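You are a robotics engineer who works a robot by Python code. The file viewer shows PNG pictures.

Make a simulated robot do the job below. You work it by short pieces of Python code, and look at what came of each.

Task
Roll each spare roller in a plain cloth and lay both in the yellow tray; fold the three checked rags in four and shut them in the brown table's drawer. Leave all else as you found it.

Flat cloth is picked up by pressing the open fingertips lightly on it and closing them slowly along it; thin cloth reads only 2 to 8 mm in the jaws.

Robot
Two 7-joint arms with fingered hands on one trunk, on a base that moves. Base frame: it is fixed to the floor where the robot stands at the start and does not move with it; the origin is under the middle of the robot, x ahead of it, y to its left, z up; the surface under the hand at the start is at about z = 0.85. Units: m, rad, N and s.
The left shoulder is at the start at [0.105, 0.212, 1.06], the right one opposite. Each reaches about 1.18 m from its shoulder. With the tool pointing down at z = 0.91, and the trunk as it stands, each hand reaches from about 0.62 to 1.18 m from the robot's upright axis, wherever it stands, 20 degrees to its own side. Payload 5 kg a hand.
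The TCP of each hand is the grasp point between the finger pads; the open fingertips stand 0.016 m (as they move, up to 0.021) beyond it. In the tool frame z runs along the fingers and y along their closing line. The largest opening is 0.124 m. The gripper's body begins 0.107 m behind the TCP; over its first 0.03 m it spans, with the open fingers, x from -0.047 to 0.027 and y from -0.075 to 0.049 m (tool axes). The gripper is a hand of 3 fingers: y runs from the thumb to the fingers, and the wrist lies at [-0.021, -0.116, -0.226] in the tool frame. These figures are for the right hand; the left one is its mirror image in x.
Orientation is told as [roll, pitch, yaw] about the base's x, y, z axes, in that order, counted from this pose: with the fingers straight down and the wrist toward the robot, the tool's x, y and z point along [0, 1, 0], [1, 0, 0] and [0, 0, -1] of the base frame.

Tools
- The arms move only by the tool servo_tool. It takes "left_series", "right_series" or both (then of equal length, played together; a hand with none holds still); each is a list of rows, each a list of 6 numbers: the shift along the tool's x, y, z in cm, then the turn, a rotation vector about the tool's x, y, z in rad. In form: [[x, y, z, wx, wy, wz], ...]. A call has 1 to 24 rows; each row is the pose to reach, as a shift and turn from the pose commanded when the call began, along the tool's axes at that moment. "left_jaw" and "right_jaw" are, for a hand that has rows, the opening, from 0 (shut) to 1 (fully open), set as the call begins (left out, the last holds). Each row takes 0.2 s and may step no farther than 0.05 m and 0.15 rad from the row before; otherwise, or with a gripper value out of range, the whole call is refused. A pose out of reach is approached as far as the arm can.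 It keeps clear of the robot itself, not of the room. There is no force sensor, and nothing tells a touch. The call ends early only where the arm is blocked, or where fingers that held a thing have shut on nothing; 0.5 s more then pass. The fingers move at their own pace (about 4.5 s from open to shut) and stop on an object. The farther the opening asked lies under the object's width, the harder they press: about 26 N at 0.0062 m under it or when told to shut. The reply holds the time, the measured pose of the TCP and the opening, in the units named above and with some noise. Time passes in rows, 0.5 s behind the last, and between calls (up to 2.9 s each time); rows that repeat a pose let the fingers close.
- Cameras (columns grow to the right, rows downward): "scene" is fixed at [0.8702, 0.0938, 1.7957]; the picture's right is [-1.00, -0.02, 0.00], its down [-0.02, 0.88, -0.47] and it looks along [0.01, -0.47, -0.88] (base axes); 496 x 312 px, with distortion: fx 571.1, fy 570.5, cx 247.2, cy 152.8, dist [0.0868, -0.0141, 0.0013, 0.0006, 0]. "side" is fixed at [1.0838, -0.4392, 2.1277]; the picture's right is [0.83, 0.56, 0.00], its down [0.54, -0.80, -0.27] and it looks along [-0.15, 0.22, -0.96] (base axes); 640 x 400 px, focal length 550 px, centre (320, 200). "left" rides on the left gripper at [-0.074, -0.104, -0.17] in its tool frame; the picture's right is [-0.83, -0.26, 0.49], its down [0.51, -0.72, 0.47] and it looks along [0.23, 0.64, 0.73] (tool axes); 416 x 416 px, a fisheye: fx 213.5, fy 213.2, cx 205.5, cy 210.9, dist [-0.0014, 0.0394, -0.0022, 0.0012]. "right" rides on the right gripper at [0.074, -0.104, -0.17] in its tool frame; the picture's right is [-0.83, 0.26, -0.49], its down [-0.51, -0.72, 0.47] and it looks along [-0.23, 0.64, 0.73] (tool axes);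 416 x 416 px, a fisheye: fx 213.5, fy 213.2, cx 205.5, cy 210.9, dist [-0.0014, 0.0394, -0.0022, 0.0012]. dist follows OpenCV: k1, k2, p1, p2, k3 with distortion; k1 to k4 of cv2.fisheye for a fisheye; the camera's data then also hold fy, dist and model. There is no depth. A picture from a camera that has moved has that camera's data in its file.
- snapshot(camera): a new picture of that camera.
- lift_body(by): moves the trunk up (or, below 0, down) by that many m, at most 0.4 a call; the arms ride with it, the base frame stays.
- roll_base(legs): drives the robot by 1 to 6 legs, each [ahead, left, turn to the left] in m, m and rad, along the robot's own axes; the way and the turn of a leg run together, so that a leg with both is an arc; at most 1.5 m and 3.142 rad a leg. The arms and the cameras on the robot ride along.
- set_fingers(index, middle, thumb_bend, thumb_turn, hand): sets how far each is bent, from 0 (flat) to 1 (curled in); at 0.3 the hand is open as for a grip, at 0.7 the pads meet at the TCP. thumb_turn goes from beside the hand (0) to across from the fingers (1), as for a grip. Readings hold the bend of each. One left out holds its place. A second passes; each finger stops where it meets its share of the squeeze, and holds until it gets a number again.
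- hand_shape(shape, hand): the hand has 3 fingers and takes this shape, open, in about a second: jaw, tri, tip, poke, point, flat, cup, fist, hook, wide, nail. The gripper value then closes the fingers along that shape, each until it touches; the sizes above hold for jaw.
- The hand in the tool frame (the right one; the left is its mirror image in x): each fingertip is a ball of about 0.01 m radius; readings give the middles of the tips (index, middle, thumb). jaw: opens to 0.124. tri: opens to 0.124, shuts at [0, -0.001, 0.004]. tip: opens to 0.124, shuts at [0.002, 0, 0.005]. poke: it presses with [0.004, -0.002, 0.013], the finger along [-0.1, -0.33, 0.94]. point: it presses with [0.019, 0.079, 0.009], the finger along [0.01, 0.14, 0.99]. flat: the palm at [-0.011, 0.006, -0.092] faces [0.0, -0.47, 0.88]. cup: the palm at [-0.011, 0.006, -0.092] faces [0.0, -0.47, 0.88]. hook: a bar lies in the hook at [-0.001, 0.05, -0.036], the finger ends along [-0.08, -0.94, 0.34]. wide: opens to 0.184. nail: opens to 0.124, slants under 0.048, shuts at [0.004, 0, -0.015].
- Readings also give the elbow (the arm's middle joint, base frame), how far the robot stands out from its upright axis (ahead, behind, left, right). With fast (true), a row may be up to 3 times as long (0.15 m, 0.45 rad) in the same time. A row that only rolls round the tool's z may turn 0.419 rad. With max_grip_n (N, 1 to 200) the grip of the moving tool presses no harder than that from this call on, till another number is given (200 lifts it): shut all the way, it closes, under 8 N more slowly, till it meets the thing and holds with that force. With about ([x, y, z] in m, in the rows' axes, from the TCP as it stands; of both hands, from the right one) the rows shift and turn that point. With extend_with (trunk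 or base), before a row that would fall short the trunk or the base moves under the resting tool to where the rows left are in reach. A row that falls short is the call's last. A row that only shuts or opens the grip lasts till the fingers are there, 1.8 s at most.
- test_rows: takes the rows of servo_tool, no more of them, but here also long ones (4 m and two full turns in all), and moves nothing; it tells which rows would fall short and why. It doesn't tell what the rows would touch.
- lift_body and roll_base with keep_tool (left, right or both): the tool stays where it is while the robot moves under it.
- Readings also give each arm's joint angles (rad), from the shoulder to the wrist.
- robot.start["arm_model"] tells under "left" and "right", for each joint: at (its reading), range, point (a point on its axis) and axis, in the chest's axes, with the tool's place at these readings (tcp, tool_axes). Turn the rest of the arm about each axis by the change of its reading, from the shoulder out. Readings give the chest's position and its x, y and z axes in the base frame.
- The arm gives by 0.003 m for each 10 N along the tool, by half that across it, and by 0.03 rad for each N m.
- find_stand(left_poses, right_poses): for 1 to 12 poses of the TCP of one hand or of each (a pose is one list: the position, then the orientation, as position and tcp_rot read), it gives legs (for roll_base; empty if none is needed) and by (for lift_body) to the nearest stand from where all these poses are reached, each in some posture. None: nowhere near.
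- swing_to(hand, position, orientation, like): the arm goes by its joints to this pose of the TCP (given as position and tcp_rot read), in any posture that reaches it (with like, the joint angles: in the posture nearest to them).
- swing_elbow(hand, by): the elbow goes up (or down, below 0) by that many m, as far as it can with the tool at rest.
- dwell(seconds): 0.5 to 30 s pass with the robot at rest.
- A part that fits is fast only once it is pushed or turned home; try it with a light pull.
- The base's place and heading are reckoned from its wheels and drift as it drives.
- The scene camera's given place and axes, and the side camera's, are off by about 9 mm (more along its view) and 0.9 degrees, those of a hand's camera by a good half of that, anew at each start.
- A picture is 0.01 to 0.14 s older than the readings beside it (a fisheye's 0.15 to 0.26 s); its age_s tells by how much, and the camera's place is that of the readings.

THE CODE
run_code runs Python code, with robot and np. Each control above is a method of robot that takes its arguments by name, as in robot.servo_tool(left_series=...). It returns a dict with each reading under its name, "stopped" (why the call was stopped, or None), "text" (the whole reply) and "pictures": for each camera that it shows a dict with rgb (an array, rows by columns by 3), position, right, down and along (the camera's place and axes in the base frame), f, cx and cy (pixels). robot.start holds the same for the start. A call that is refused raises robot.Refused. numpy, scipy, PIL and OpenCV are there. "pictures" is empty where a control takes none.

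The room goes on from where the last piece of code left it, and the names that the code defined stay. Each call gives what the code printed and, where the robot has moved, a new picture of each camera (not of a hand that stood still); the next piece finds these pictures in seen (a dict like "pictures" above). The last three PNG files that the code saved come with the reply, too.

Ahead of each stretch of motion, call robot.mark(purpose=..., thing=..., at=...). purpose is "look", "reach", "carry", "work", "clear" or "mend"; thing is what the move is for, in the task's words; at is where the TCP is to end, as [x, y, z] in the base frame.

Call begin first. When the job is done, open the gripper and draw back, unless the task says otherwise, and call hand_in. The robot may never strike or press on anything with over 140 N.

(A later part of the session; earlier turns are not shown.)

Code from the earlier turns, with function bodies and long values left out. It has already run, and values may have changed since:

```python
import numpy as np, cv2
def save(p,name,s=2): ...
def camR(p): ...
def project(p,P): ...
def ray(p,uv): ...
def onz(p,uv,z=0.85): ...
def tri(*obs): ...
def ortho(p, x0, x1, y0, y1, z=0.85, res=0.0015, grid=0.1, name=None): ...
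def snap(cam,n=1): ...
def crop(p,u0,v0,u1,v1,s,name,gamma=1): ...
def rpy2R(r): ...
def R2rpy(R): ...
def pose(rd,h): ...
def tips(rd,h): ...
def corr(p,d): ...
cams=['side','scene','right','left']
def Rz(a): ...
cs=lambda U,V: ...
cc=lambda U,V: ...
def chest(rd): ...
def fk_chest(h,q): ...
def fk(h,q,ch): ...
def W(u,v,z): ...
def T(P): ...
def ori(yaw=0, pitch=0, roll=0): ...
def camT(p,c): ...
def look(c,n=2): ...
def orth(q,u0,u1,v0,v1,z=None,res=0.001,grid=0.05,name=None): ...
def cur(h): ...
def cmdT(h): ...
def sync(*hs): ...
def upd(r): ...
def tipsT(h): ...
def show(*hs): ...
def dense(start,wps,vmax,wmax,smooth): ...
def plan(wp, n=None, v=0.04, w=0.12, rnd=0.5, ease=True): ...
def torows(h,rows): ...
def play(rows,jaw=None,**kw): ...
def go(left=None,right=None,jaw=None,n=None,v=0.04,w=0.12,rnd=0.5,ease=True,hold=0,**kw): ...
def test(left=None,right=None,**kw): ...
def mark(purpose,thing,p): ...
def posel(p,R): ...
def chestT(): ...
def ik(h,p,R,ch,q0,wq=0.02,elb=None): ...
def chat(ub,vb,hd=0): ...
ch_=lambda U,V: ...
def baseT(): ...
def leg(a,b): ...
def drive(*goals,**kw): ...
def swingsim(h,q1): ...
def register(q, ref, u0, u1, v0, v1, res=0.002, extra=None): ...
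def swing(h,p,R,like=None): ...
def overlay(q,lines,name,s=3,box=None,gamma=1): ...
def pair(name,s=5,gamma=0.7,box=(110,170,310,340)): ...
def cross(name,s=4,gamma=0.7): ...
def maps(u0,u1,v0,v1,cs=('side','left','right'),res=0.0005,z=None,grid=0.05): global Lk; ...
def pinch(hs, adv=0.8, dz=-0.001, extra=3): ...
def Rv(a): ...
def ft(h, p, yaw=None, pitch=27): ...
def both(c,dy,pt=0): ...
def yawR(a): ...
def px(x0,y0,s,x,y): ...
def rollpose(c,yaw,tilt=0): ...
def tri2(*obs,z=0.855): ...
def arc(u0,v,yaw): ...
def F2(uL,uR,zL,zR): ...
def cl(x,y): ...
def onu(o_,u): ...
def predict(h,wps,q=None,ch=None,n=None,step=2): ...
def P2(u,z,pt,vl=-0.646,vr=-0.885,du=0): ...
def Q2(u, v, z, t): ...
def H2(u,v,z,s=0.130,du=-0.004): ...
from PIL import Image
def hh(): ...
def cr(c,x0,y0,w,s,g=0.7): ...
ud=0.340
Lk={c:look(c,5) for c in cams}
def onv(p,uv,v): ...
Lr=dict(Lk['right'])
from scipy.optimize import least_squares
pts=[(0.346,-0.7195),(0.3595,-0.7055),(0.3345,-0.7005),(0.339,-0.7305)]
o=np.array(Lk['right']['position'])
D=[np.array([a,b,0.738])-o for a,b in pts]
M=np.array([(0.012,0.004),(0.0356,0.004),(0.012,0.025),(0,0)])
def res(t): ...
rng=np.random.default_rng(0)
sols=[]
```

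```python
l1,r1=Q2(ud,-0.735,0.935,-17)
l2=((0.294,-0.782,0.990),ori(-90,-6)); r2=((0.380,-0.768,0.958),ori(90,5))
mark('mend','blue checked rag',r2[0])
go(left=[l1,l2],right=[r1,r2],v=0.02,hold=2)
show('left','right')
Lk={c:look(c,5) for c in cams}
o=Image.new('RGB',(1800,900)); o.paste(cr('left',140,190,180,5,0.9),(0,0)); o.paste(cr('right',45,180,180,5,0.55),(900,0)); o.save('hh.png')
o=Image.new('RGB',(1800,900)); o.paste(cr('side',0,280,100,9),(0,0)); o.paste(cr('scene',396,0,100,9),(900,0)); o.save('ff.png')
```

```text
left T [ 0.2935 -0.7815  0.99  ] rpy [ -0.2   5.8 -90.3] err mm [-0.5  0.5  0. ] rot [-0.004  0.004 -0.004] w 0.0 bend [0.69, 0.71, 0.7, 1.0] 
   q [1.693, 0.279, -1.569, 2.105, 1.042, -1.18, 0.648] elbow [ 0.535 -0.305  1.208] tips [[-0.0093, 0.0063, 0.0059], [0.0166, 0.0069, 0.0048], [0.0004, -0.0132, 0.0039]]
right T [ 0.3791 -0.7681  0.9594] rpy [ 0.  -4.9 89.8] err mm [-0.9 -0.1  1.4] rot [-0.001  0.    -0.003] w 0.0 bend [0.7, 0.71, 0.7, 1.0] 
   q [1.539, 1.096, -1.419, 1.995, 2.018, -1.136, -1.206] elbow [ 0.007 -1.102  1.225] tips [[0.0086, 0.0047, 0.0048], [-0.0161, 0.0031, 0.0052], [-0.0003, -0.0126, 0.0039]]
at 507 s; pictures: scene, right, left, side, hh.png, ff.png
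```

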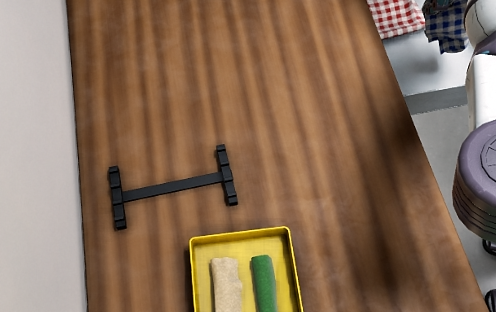

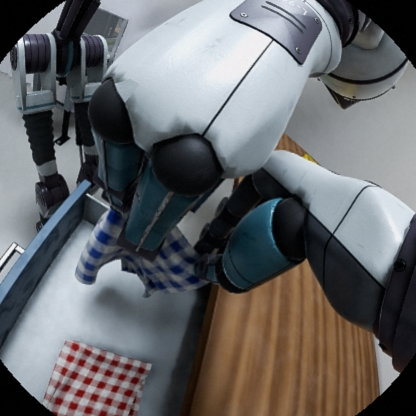

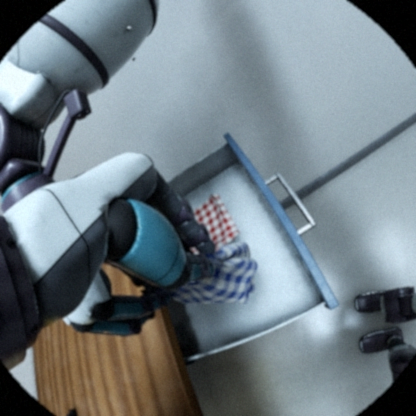

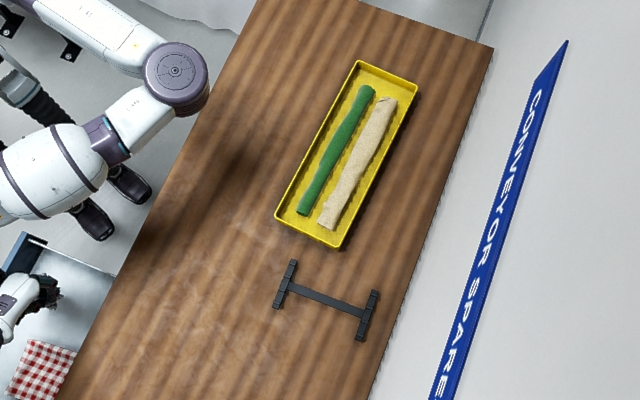

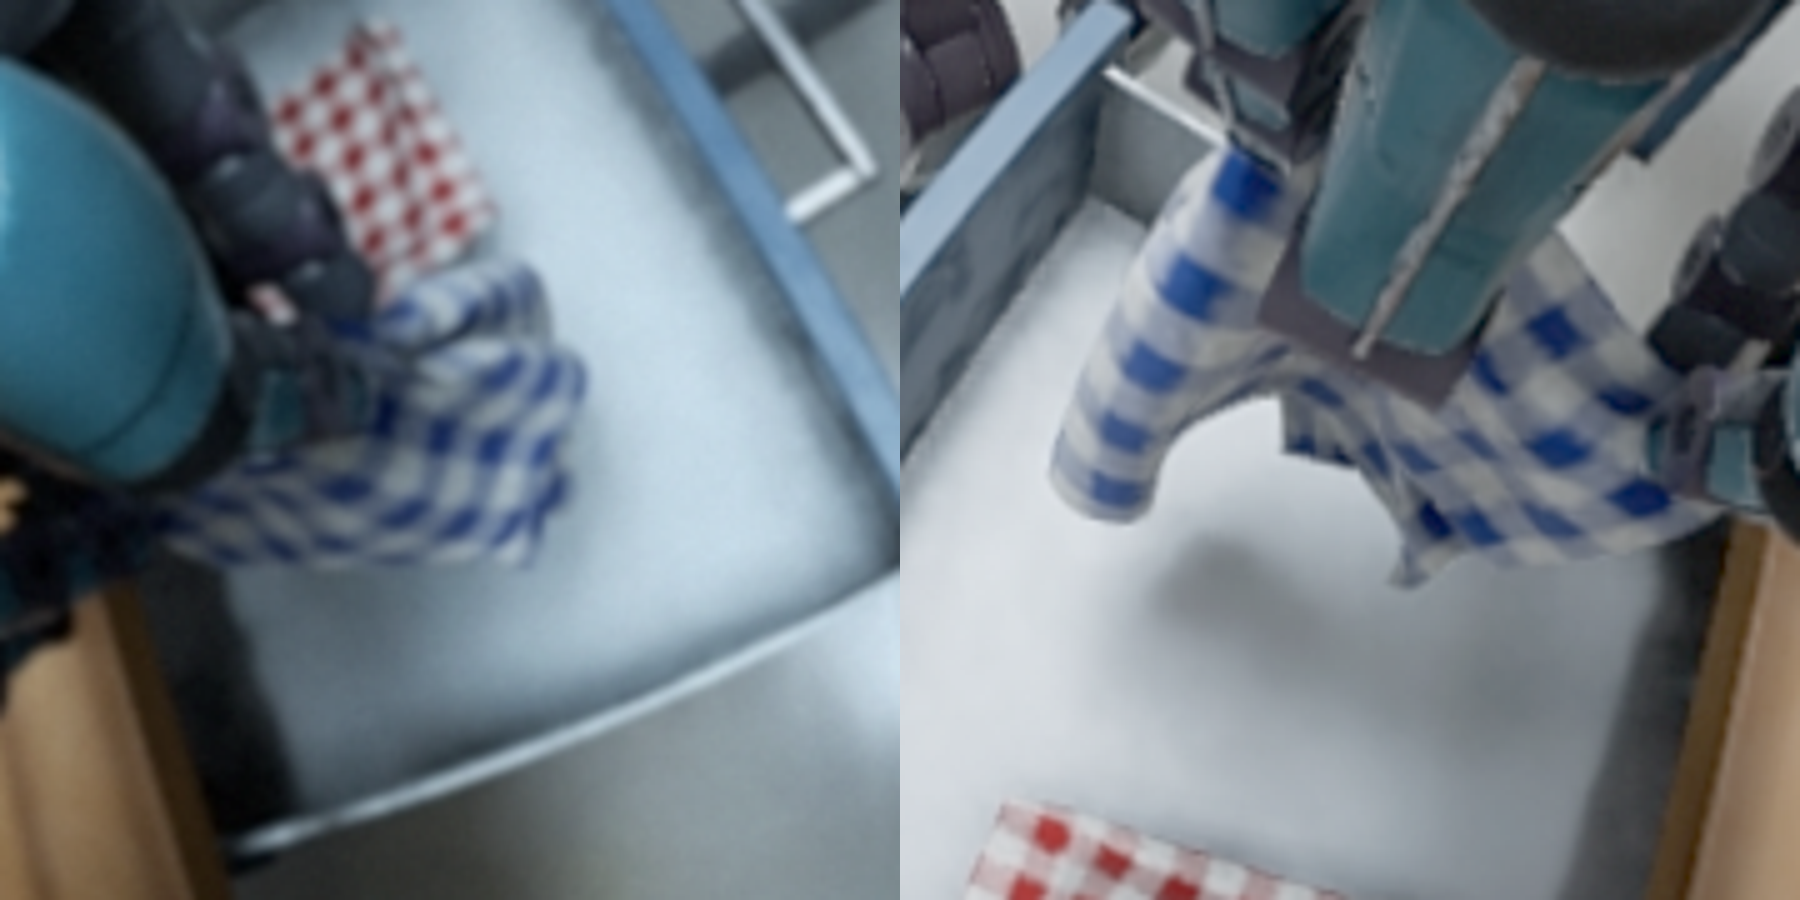

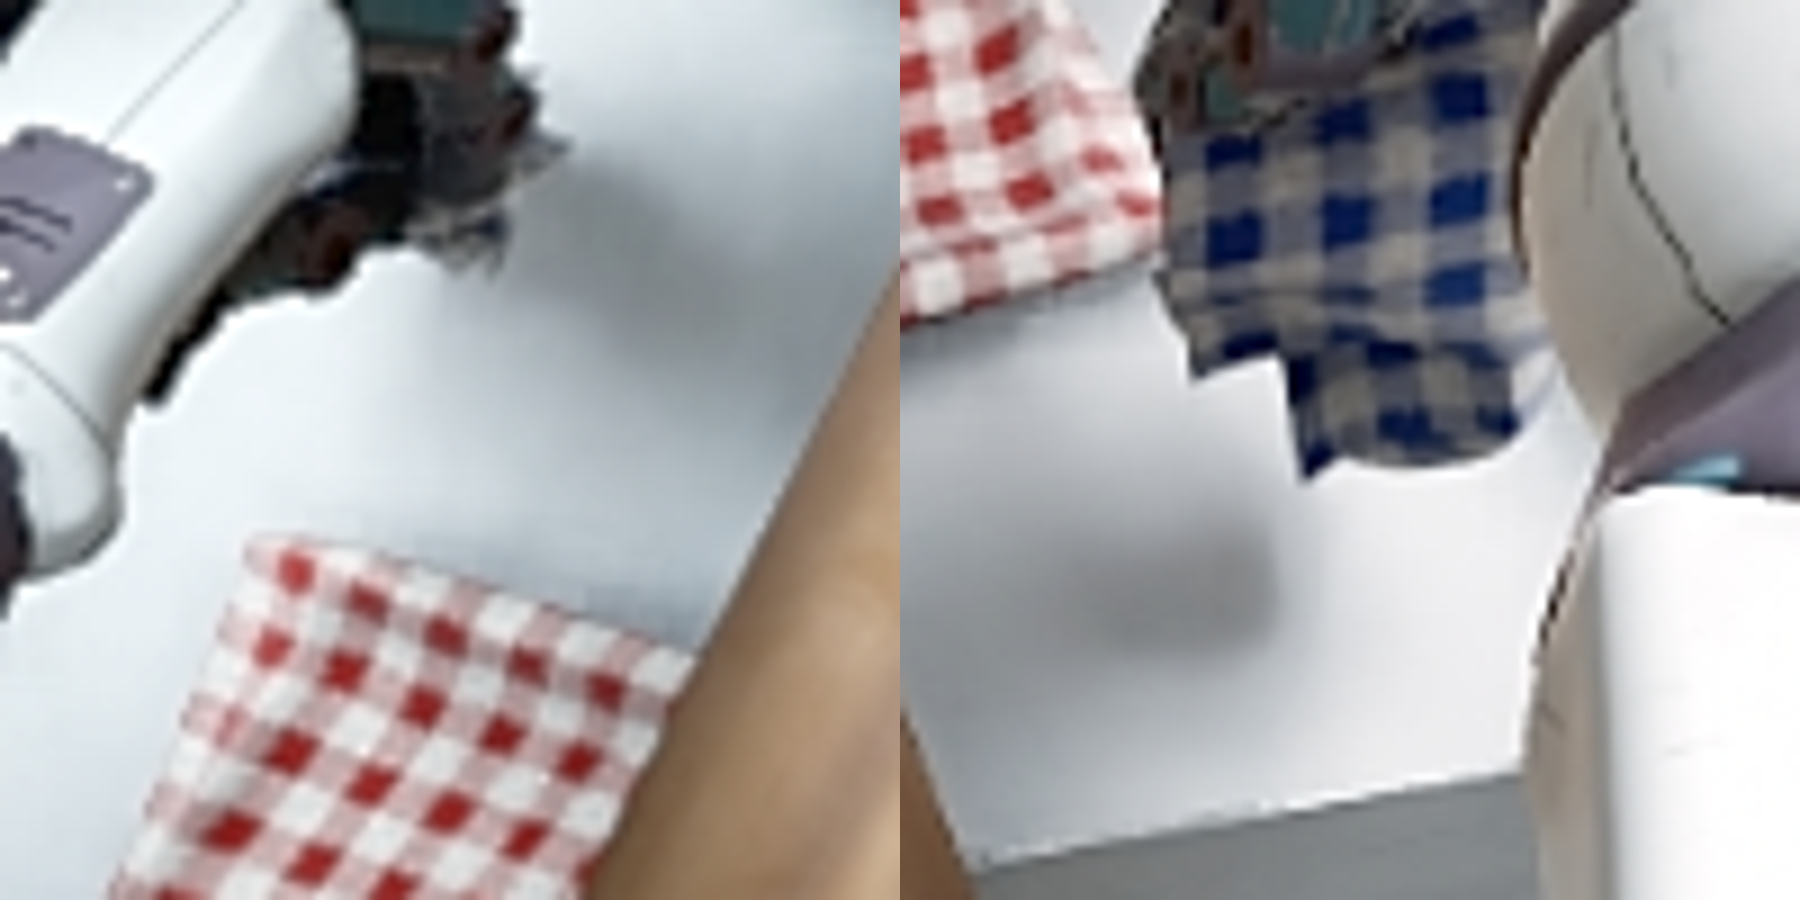

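```python
Lw=[((0.305,-0.775,1.055),ori(-90,-3)),((0.50,-0.69,1.125),ori(-90,1))]
Rw=[((0.393,-0.761,1.055),ori(90,3)),((0.583,-0.676,1.160),ori(90,1))]
r=test(left=Lw,right=Rw)
ql=predict('left',Lw,step=4); qr=predict('right',Rw,step=4)
Lw2=[((0.485,-0.69,1.135),ori(-90,1)),((0.45,-0.64,1.16),ori(-85,1)),((0.48,-0.45,1.12),ori(-60,1))]
if 'fall short' not in r['text']:
    mark('mend','blue checked rag',Rw[-1][0])
    go(left=Lw,right=Rw,v=0.03)
    go(left=[Lw2[0]],jaw={'left':0.044},n=4)
    go(left=Lw2[1:],v=0.035,hold=1)
    show('left','right')
    Lk={c:look(c,3) for c in cams}; hh()
```

```text
10 rows: every row is in reach
left fingertips at the last pose, as now bent (base frame): [[0.624, -0.577, 1.12], [0.649, -0.572, 1.121], [0.63, -0.556, 1.121]]
right fingertips at the last pose, as now bent (base frame): [[0.702, -0.535, 1.156], [0.726, -0.532, 1.156], [0.713, -0.551, 1.157]]
   [ 0.297 -0.78   1.005] elbow [ 0.538 -0.302  1.217] q [ 1.71  0.29 -1.55  2.12  1.06 -1.19  0.65] err 0.0000
   [ 0.394 -0.736  1.087] elbow [ 0.547 -0.206  1.258] q [ 1.78  0.49 -1.42  2.11  1.27 -1.13  0.43] err 0.0000
   [ 0.5   -0.69   1.125] elbow [ 0.538 -0.135  1.269] q [ 1.79  0.64 -1.34  2.    1.46 -1.09  0.13] err 0.0000
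   [ 0.382 -0.767  0.974] elbow [ 0.011 -1.102  1.229] q [ 1.56  1.09 -1.41  2.    2.03 -1.16 -1.19] err 0.0000
   [ 0.451 -0.735  1.087] elbow [ 0.093 -1.084  1.265] q [ 1.74  0.93 -1.36  1.91  2.07 -1.28 -1.01] err 0.0000
   [ 0.573 -0.68   1.155] elbow [ 0.217 -1.018  1.297] q [ 1.86  0.64 -1.35  1.61  2.08 -1.37 -0.97] err 0.0000
   [ 0.583 -0.676  1.16 ] elbow [ 0.226 -1.012  1.301] q [ 1.87  0.62 -1.35  1.58  2.08 -1.38 -0.97] err 0.0000
left T [ 0.4792 -0.4496  1.1208] rpy [  0.2  -1.1 -60.1] err mm [-0.8  0.4  0.8] rot [ 0.001 -0.004 -0.001] w 0.0454 bend [0.56, 0.56, 0.54, 1.0] 
   q [1.759, 1.216, -1.3, 2.456, 1.271, -1.124, 0.597] elbow [0.407 0.104 1.289] tips [[-0.0084, 0.0306, 0.0047], [0.0165, 0.0317, 0.0043], [-0.001, -0.0332, 0.0035]]
right T [ 0.5829 -0.6763  1.161 ] rpy [ 0.  -0.8 90.1] err mm [-0.1 -0.3  1. ] rot [-0.003 -0.     0.002] w 0.0 bend [0.7, 0.71, 0.7, 1.0] 
   q [1.88, 0.62, -1.36, 1.578, 2.082, -1.377, -0.97] elbow [ 0.227 -1.011  1.303] tips [[0.0082, 0.0054, 0.0045], [-0.0161, 0.0031, 0.0052], [-0.0003, -0.0126, 0.0039]]
at 515 s; pictures: scene, right, left, side, hh.png
```

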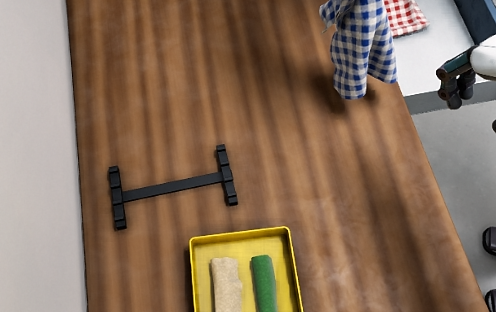

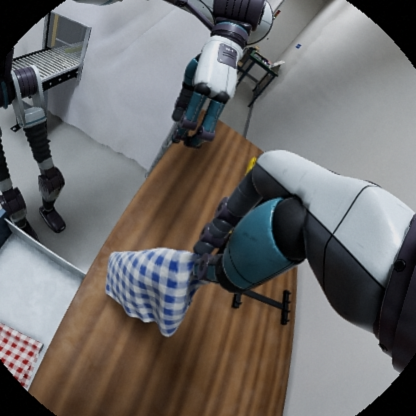

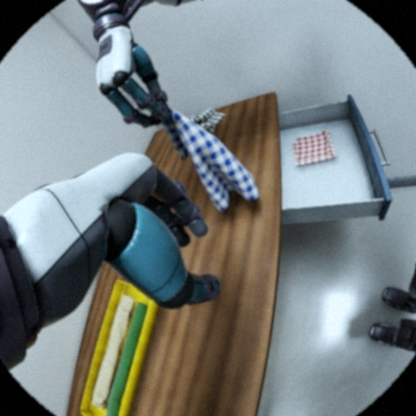

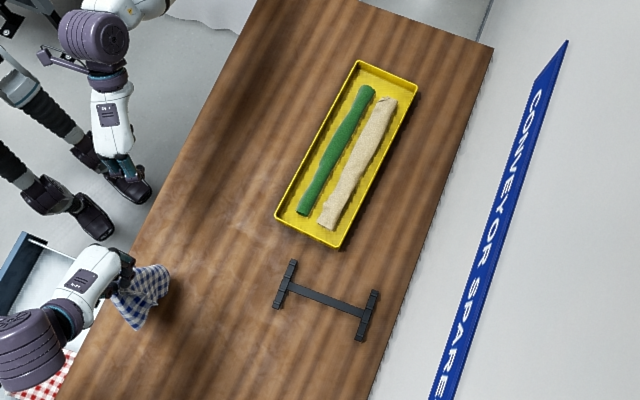

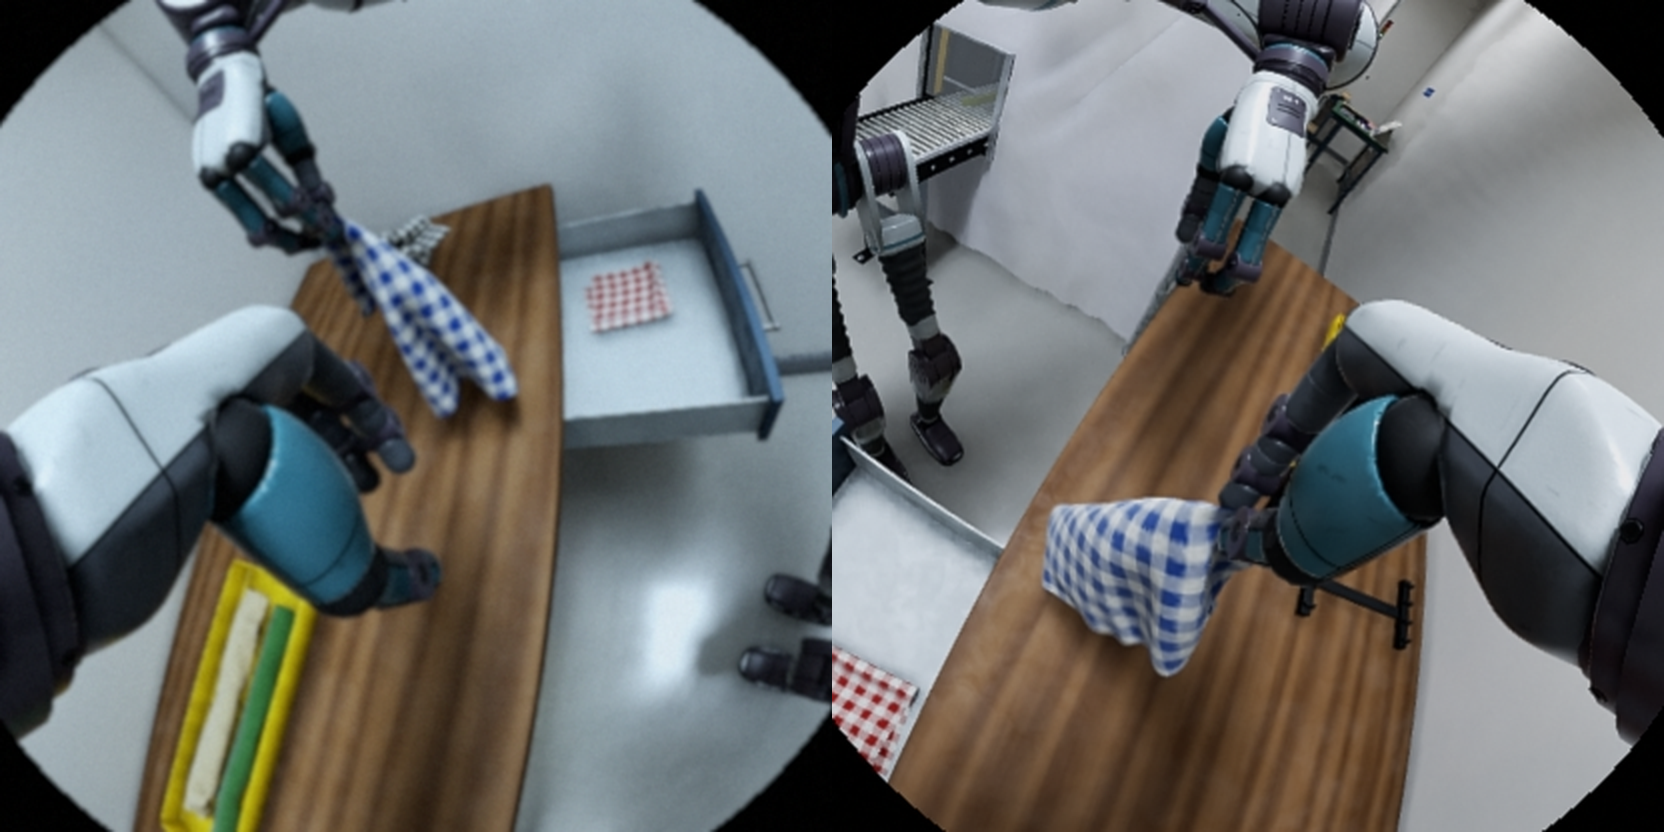

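```python
Lk={c:look(c,6) for c in cams}
o=Image.new('RGB',(1800,900)); o.paste(cr('left',150,100,112,8,0.8),(0,0)); o.paste(cr('right',95,230,112,8,0.7),(900,0)); o.save('hh.png')
o=Image.new('RGB',(1800,900)); o.paste(cr('side',95,250,90,10),(0,0)); o.paste(cr('scene',300,0,112,8),(900,0)); o.save('ff.png')
```

```text
at 516 s; pictures: hh.png, ff.png
```

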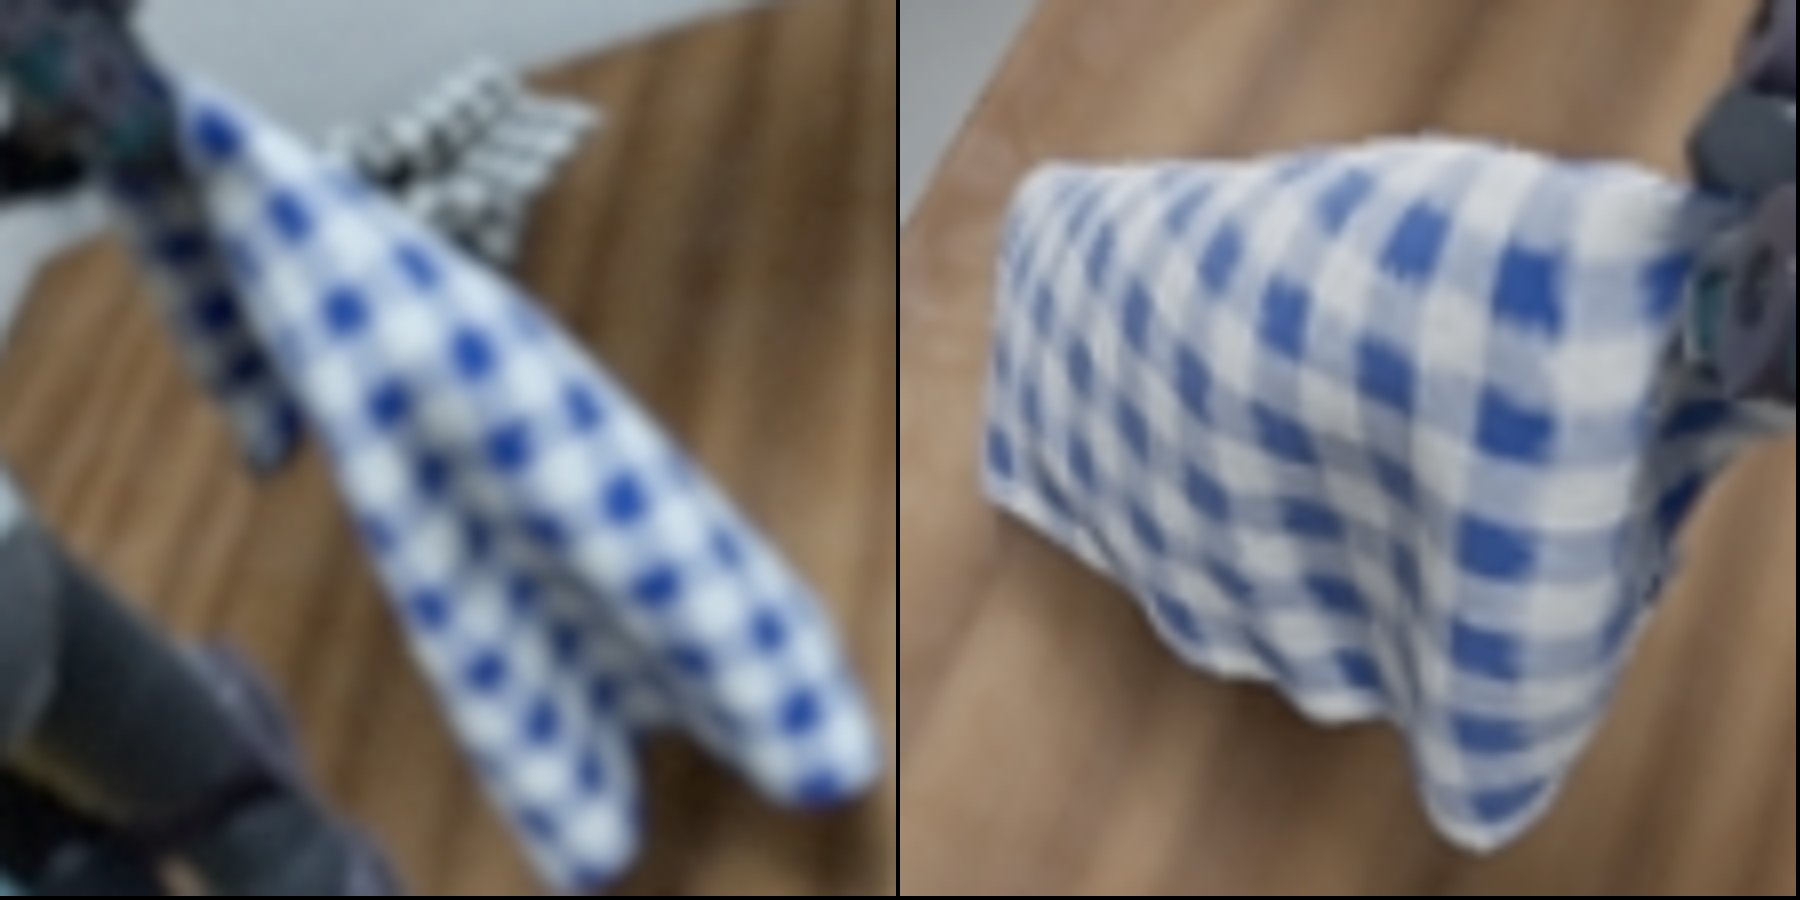

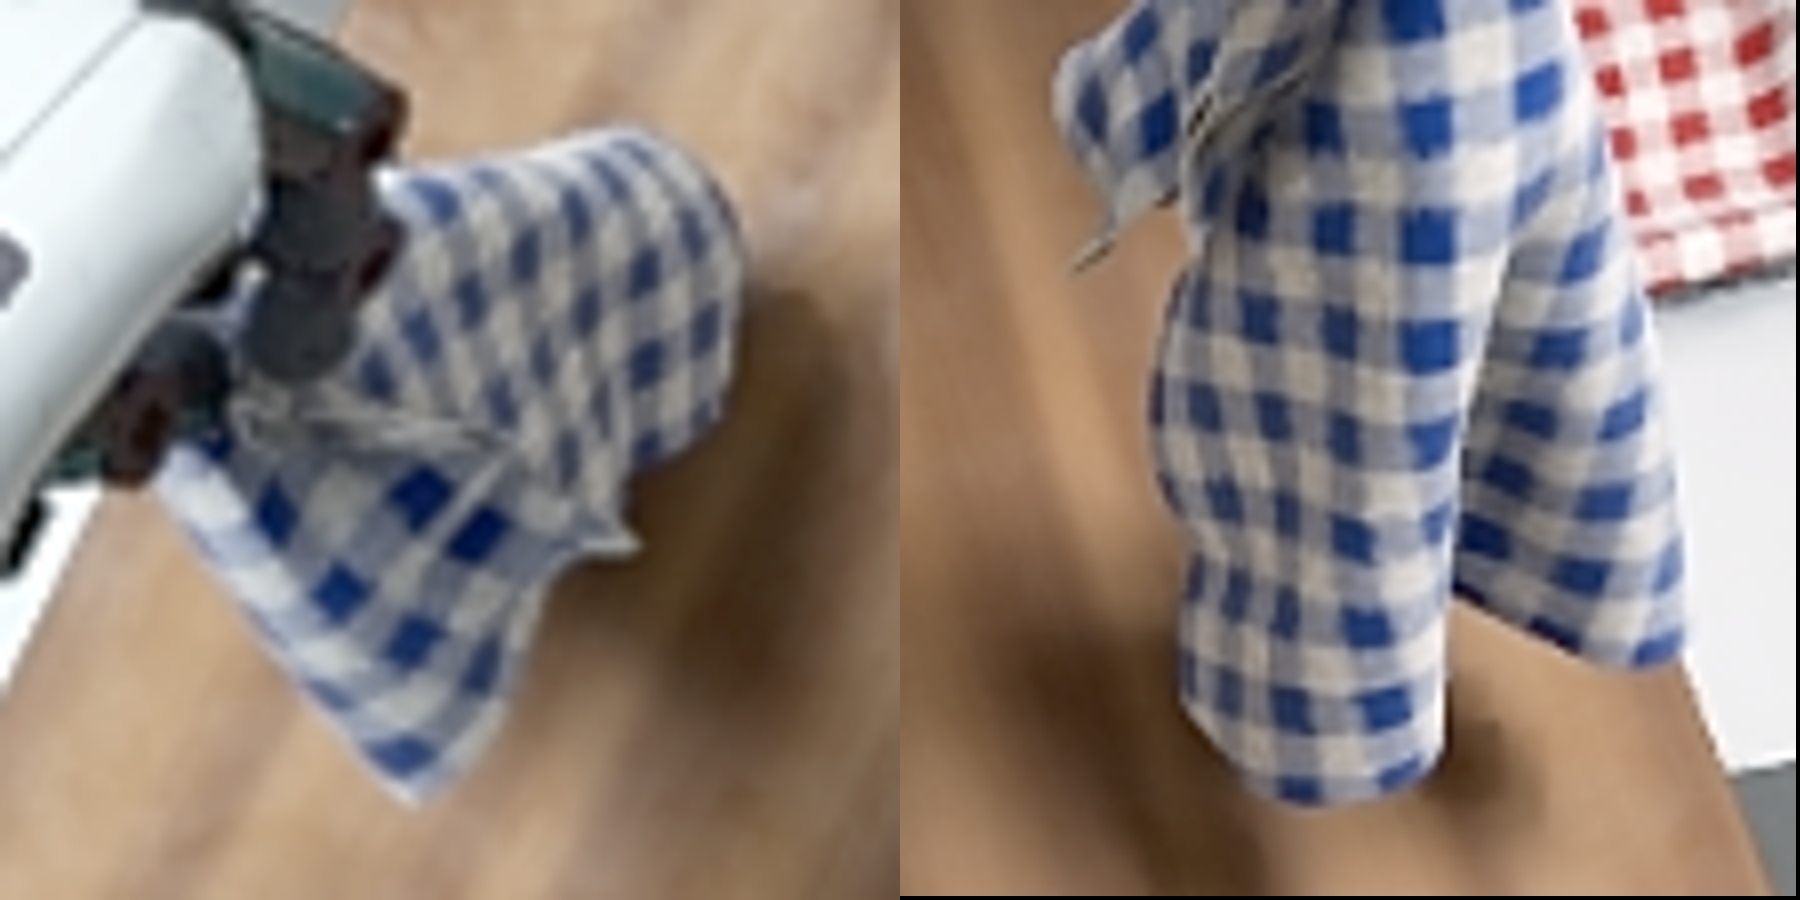

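```python
S=lambda x,y:(Lk['scene'],px(300,0,8,x-900,y)); Dd=lambda x,y:(Lk['side'],px(95,250,10,x,y)); Lc=lambda x,y:(Lk['left'],px(150,100,8,x,y)); Rc=lambda x,y:(Lk['right'],px(95,230,8,x-900,y))
print('near lobe',tri(S(1670,662),Lc(850,795),Rc(1025,180)))
print('left lobe',tri(S(1350,803),Lc(595,890),Dd(690,160)))
print('A-right corner',tri(S(1075,270),Dd(640,545)))
print('right lobe',tri(Dd(415,803),Rc(1480,850)))
P0=np.array([0.583,-0.676,1.153])
for nm,ob in dict(Br=Rc(985,490),Bl=S(1183,700),Bl2=Dd(722,415),Bl3=Dd(627,480)).items():
    print(nm,[(onz(*ob,z).round(3).tolist(),round(float(np.linalg.norm(onz(*ob,z)-P0)),3)) for z in (0.855,0.87,0.89,0.92)])
```

```text
near lobe (array([ 0.4925, -0.6334,  0.9268]), [0.0032, 0.0051, 0.0075])
left lobe (array([ 0.5745, -0.6134,  0.9219]), [0.0012, 0.0029, 0.002])
A-right corner (array([ 0.6337, -0.6872,  1.0326]), [0.0018, 0.0018])
right lobe (array([ 0.6151, -0.7474,  1.0276]), [0.0009, 0.0009])
Br [([0.511, -0.694, 0.855], 0.307), ([0.511, -0.696, 0.87], 0.293), ([0.511, -0.7, 0.89], 0.274), ([0.511, -0.705, 0.92], 0.246)]
Bl [([0.585, -0.691, 0.855], 0.298), ([0.589, -0.681, 0.87], 0.283), ([0.595, -0.668, 0.89], 0.263), ([0.604, -0.649, 0.92], 0.236)]
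Bl2 [([0.586, -0.659, 0.855], 0.298), ([0.591, -0.659, 0.87], 0.284), ([0.597, -0.659, 0.89], 0.264), ([0.606, -0.659, 0.92], 0.235)]
Bl3 [([0.572, -0.681, 0.855], 0.298), ([0.577, -0.68, 0.87], 0.283), ([0.583, -0.68, 0.89], 0.263), ([0.593, -0.679, 0.92], 0.233)]
at 516 s; pictures: none, as the robot has not moved
```

```python
Rw=[((0.555,-0.73,1.178),ori(45,0)),((0.525,-0.775,1.172),ori(0,-3)),((0.60,-0.760,1.10),ori(0,0)),((0.745,-0.732,0.965),ori(0,5)),((0.805,-0.722,0.905),ori(0,8))]
r=test(right=Rw); qr=predict('right',Rw,step=3)
```

```text
25 rows: every row is in reach
right fingertips at the last pose, as now bent (base frame): [[0.942, -0.529, 0.902], [0.944, -0.553, 0.902], [0.925, -0.541, 0.901]]
   [ 0.581 -0.679  1.161] elbow [ 0.22  -1.017  1.303] q [ 1.88  0.64 -1.36  1.6   2.07 -1.35 -0.93] err 0.0000
   [ 0.569 -0.703  1.169] elbow [ 0.173 -1.049  1.316] q [ 1.91  0.76 -1.39  1.74  1.95 -1.19 -0.59] err 0.0000
   [ 0.557 -0.727  1.176] elbow [ 0.131 -1.071  1.333] q [ 1.97  0.86 -1.44  1.87  1.76 -1.08 -0.18] err 0.0000
   [ 0.543 -0.747  1.176] elbow [ 0.103 -1.082  1.345] q [ 2.01  0.92 -1.49  1.98  1.53 -1.09  0.27] err 0.0000
   [ 0.53  -0.768  1.173] elbow [ 0.09  -1.086  1.354] q [ 2.05  0.94 -1.52  2.06  1.34 -1.2   0.7 ] err 0.0000
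   [ 0.578 -0.764  1.121] elbow [ 0.128 -1.072  1.334] q [ 1.98  0.86 -1.57  2.    1.16 -1.17  0.88] err 0.0000
   [ 0.662 -0.748  1.042] elbow [ 0.188 -1.039  1.292] q [ 1.87  0.72 -1.61  1.81  1.   -1.03  0.9 ] err 0.0000
   [ 0.747 -0.732  0.962] elbow [ 0.244 -0.991  1.246] q [ 1.77  0.56 -1.64  1.55  0.89 -0.88  0.9 ] err 0.0000
   [ 0.805 -0.722  0.905] elbow [ 0.278 -0.948  1.21 ] q [ 1.7   0.44 -1.65  1.34  0.82 -0.76  0.89] err 0.0000
at 516 s; pictures: scene, side
```

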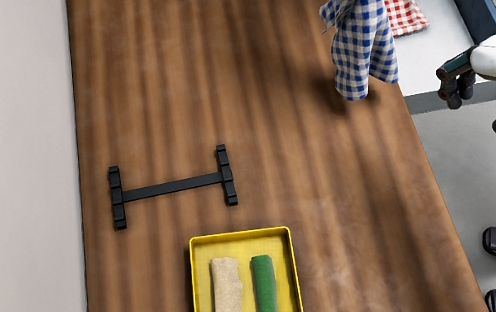

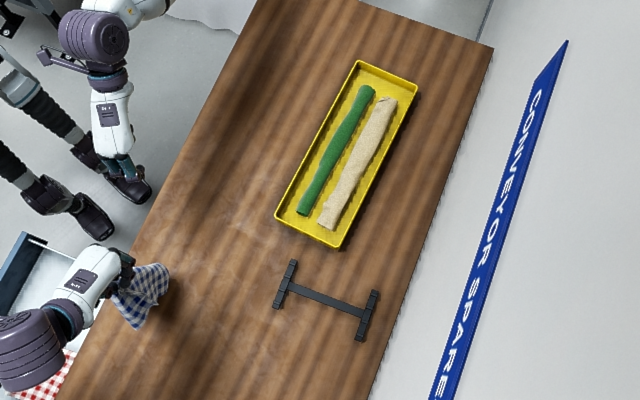

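```python
mark('mend','blue checked rag',Rw[-1][0])
go(right=Rw[:2],v=0.03,w=0.13)
go(right=Rw[2:],v=0.022,hold=1)
show('right')
maps(0.44,0.88,-0.95,-0.50,res=0.0004)
```

```text
right T [ 0.8048 -0.7225  0.9071] rpy [ 0.  -7.9  0.2] err mm [-0.2 -0.5  2.1] rot [-0.     0.002  0.003] w 0.0 bend [0.7, 0.71, 0.7, 1.0] 
   q [1.714, 0.44, -1.676, 1.34, 0.833, -0.744, 0.895] elbow [ 0.28  -0.948  1.218] tips [[0.0082, 0.0054, 0.0045], [-0.0161, 0.0031, 0.0052], [-0.0003, -0.0126, 0.0039]]
at 524 s; pictures: scene, right, side, o0.png, o1.png, o2.png
```

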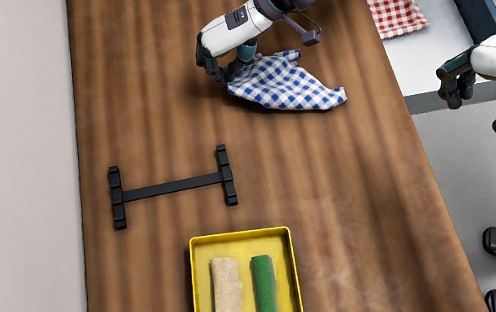

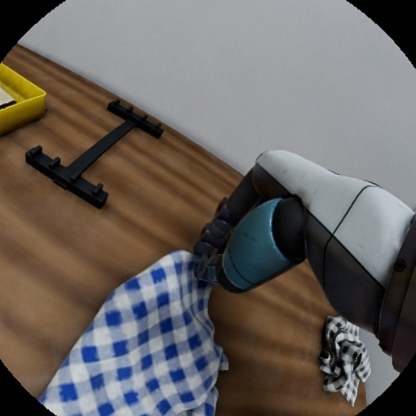

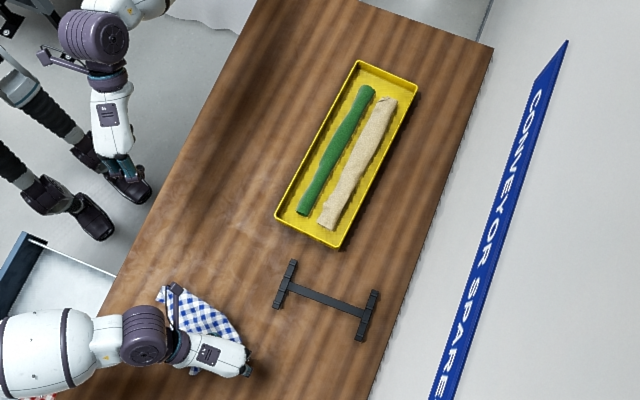

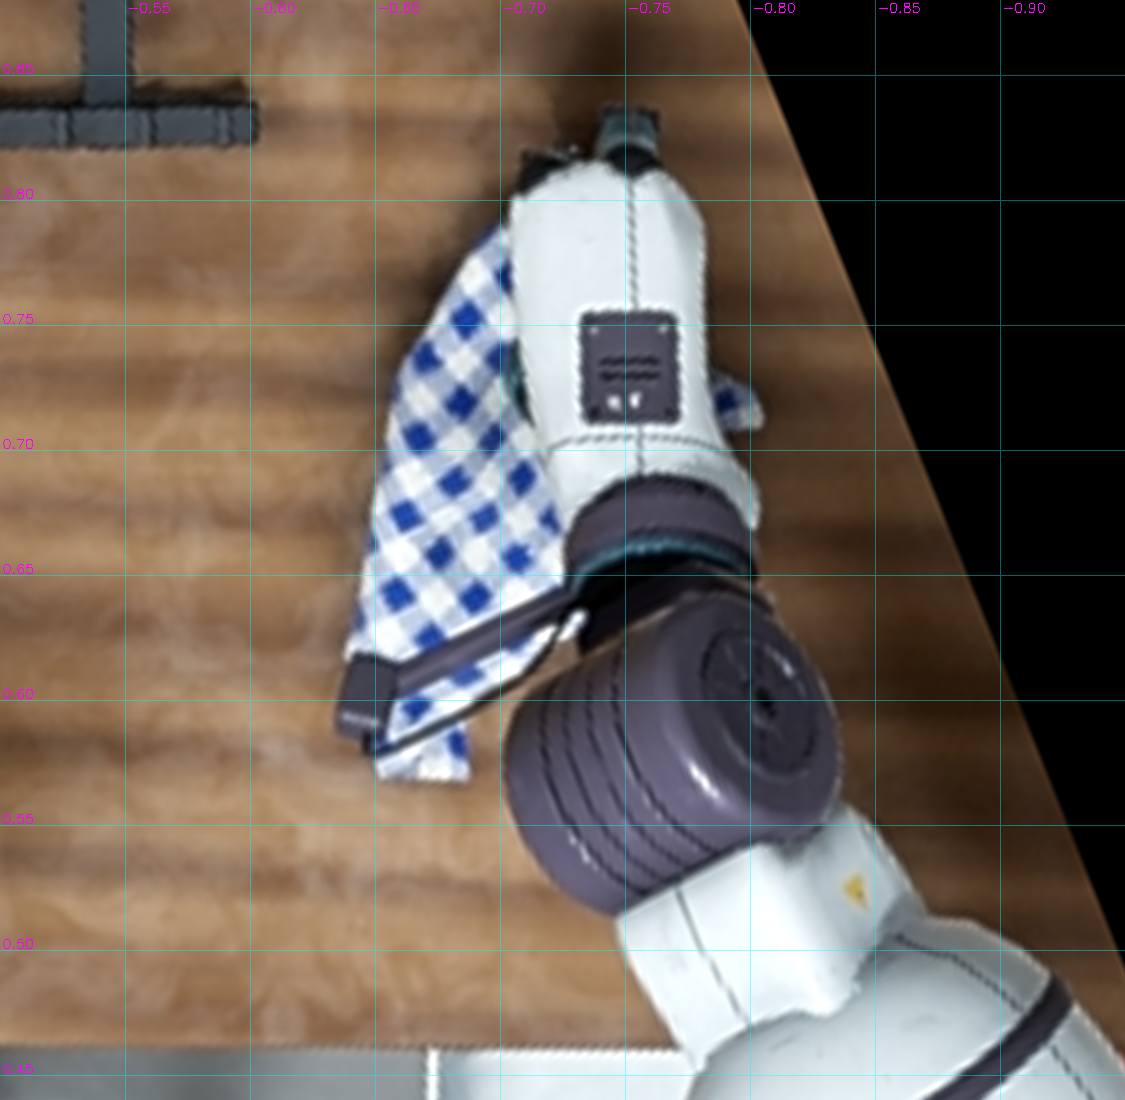

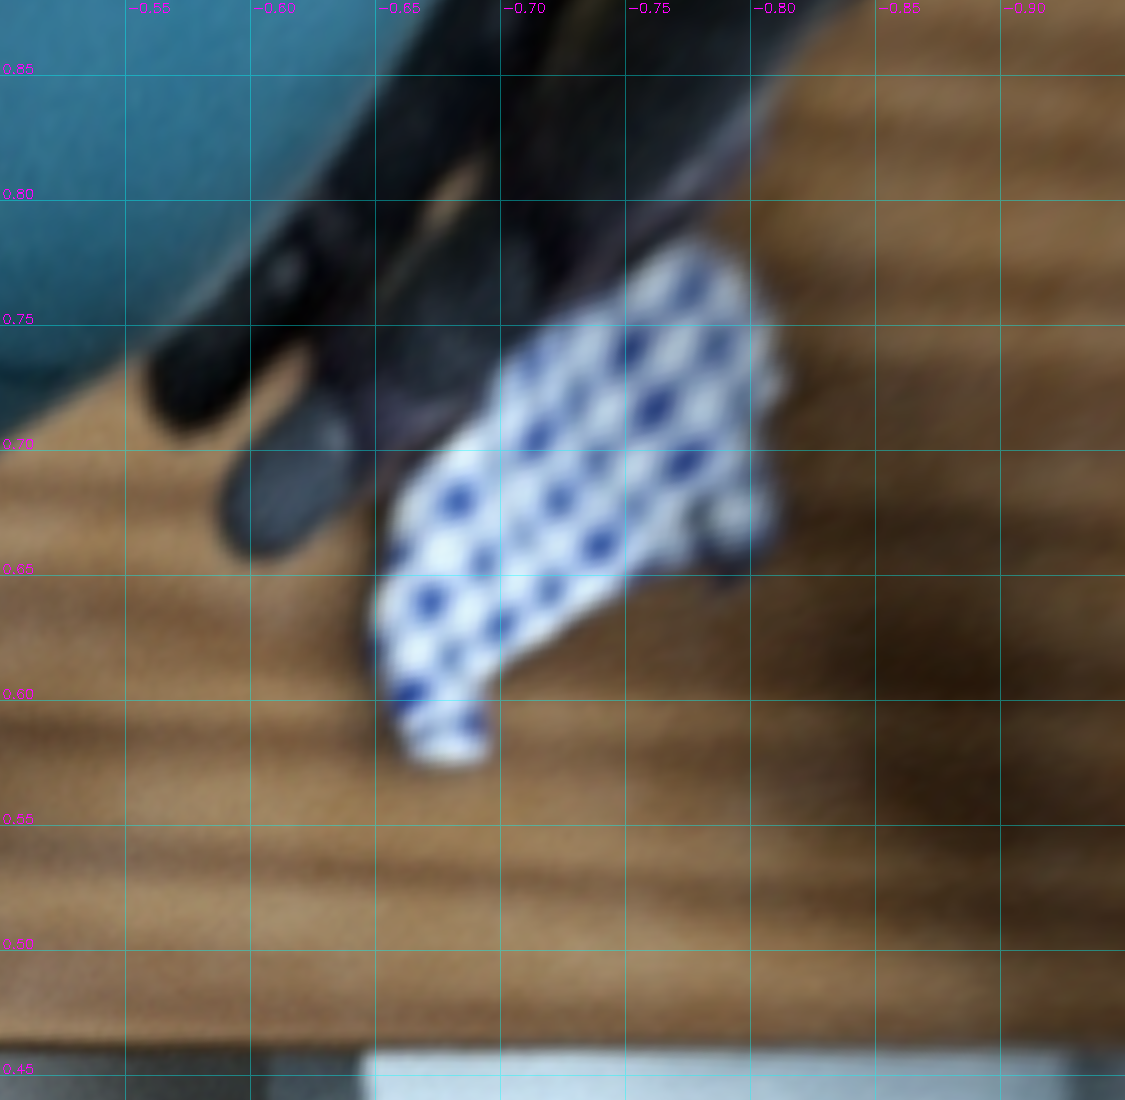

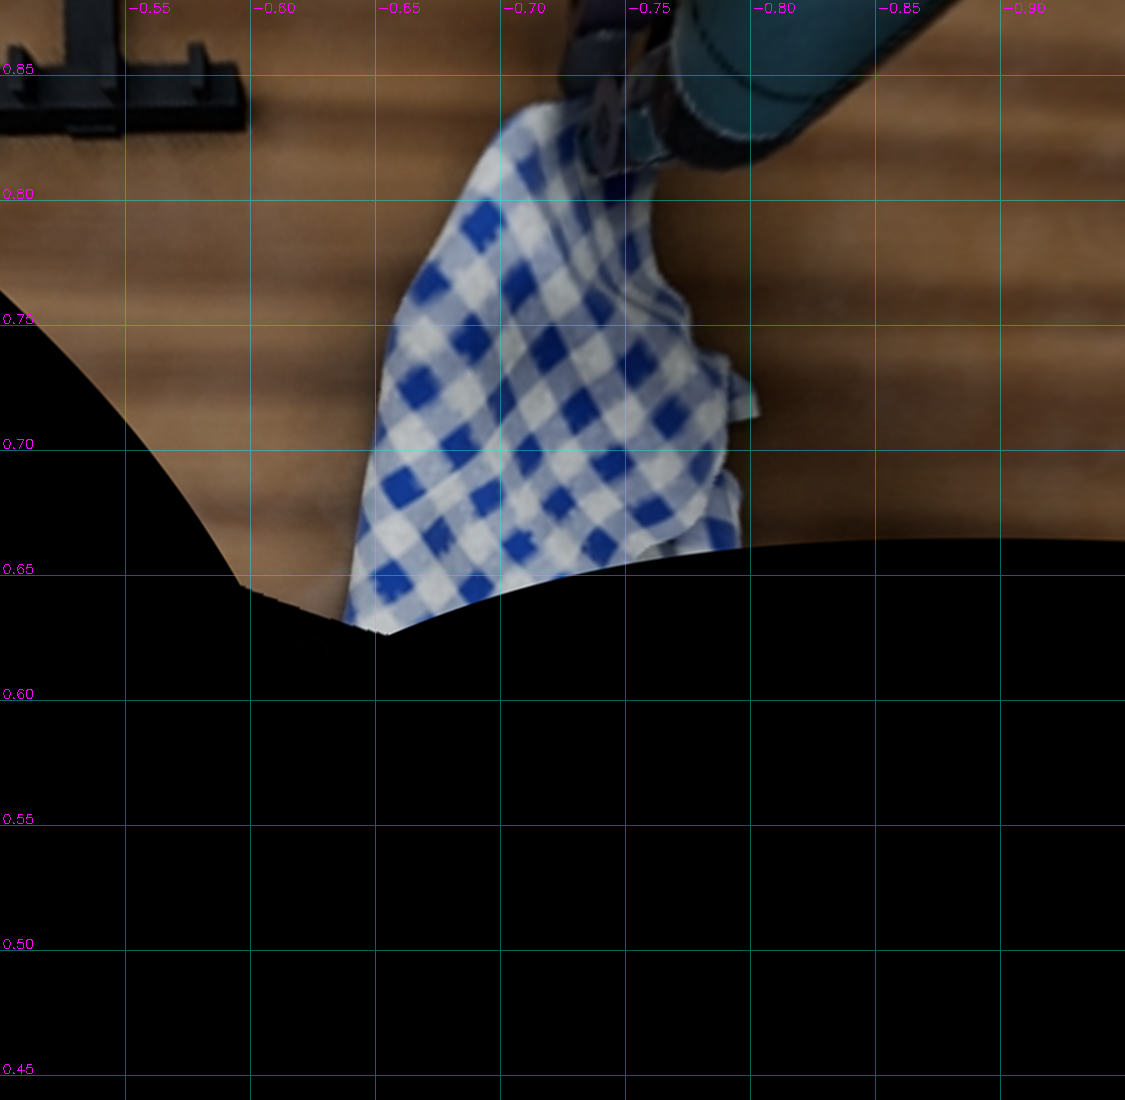

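```python
Lk={c:look(c,6) for c in cams}
orth(Lk['scene'],0.52,0.86,-0.88,-0.58,res=0.0003,name='o0.png')
o=Image.new('RGB',(1800,900)); o.paste(cr('right',110,266,150,6,0.7),(0,0)); o.paste(cr('scene',240,20,112,8),(900,0)); o.save('hh.png')
o=Image.new('RGB',(1800,900)); o.paste(cr('side',145,270,112,8),(0,0)); 
p=Lk['left']; print(p['position']); 
im=Image.fromarray(p['rgb'].astype(np.uint8)).resize((900,900),Image.BICUBIC); o.paste(im,(900,0)); o.save('ff.png')
```

```text
[ 0.359  -0.3963  1.2878]
at 524 s; pictures: o0.png, hh.png, ff.png
```

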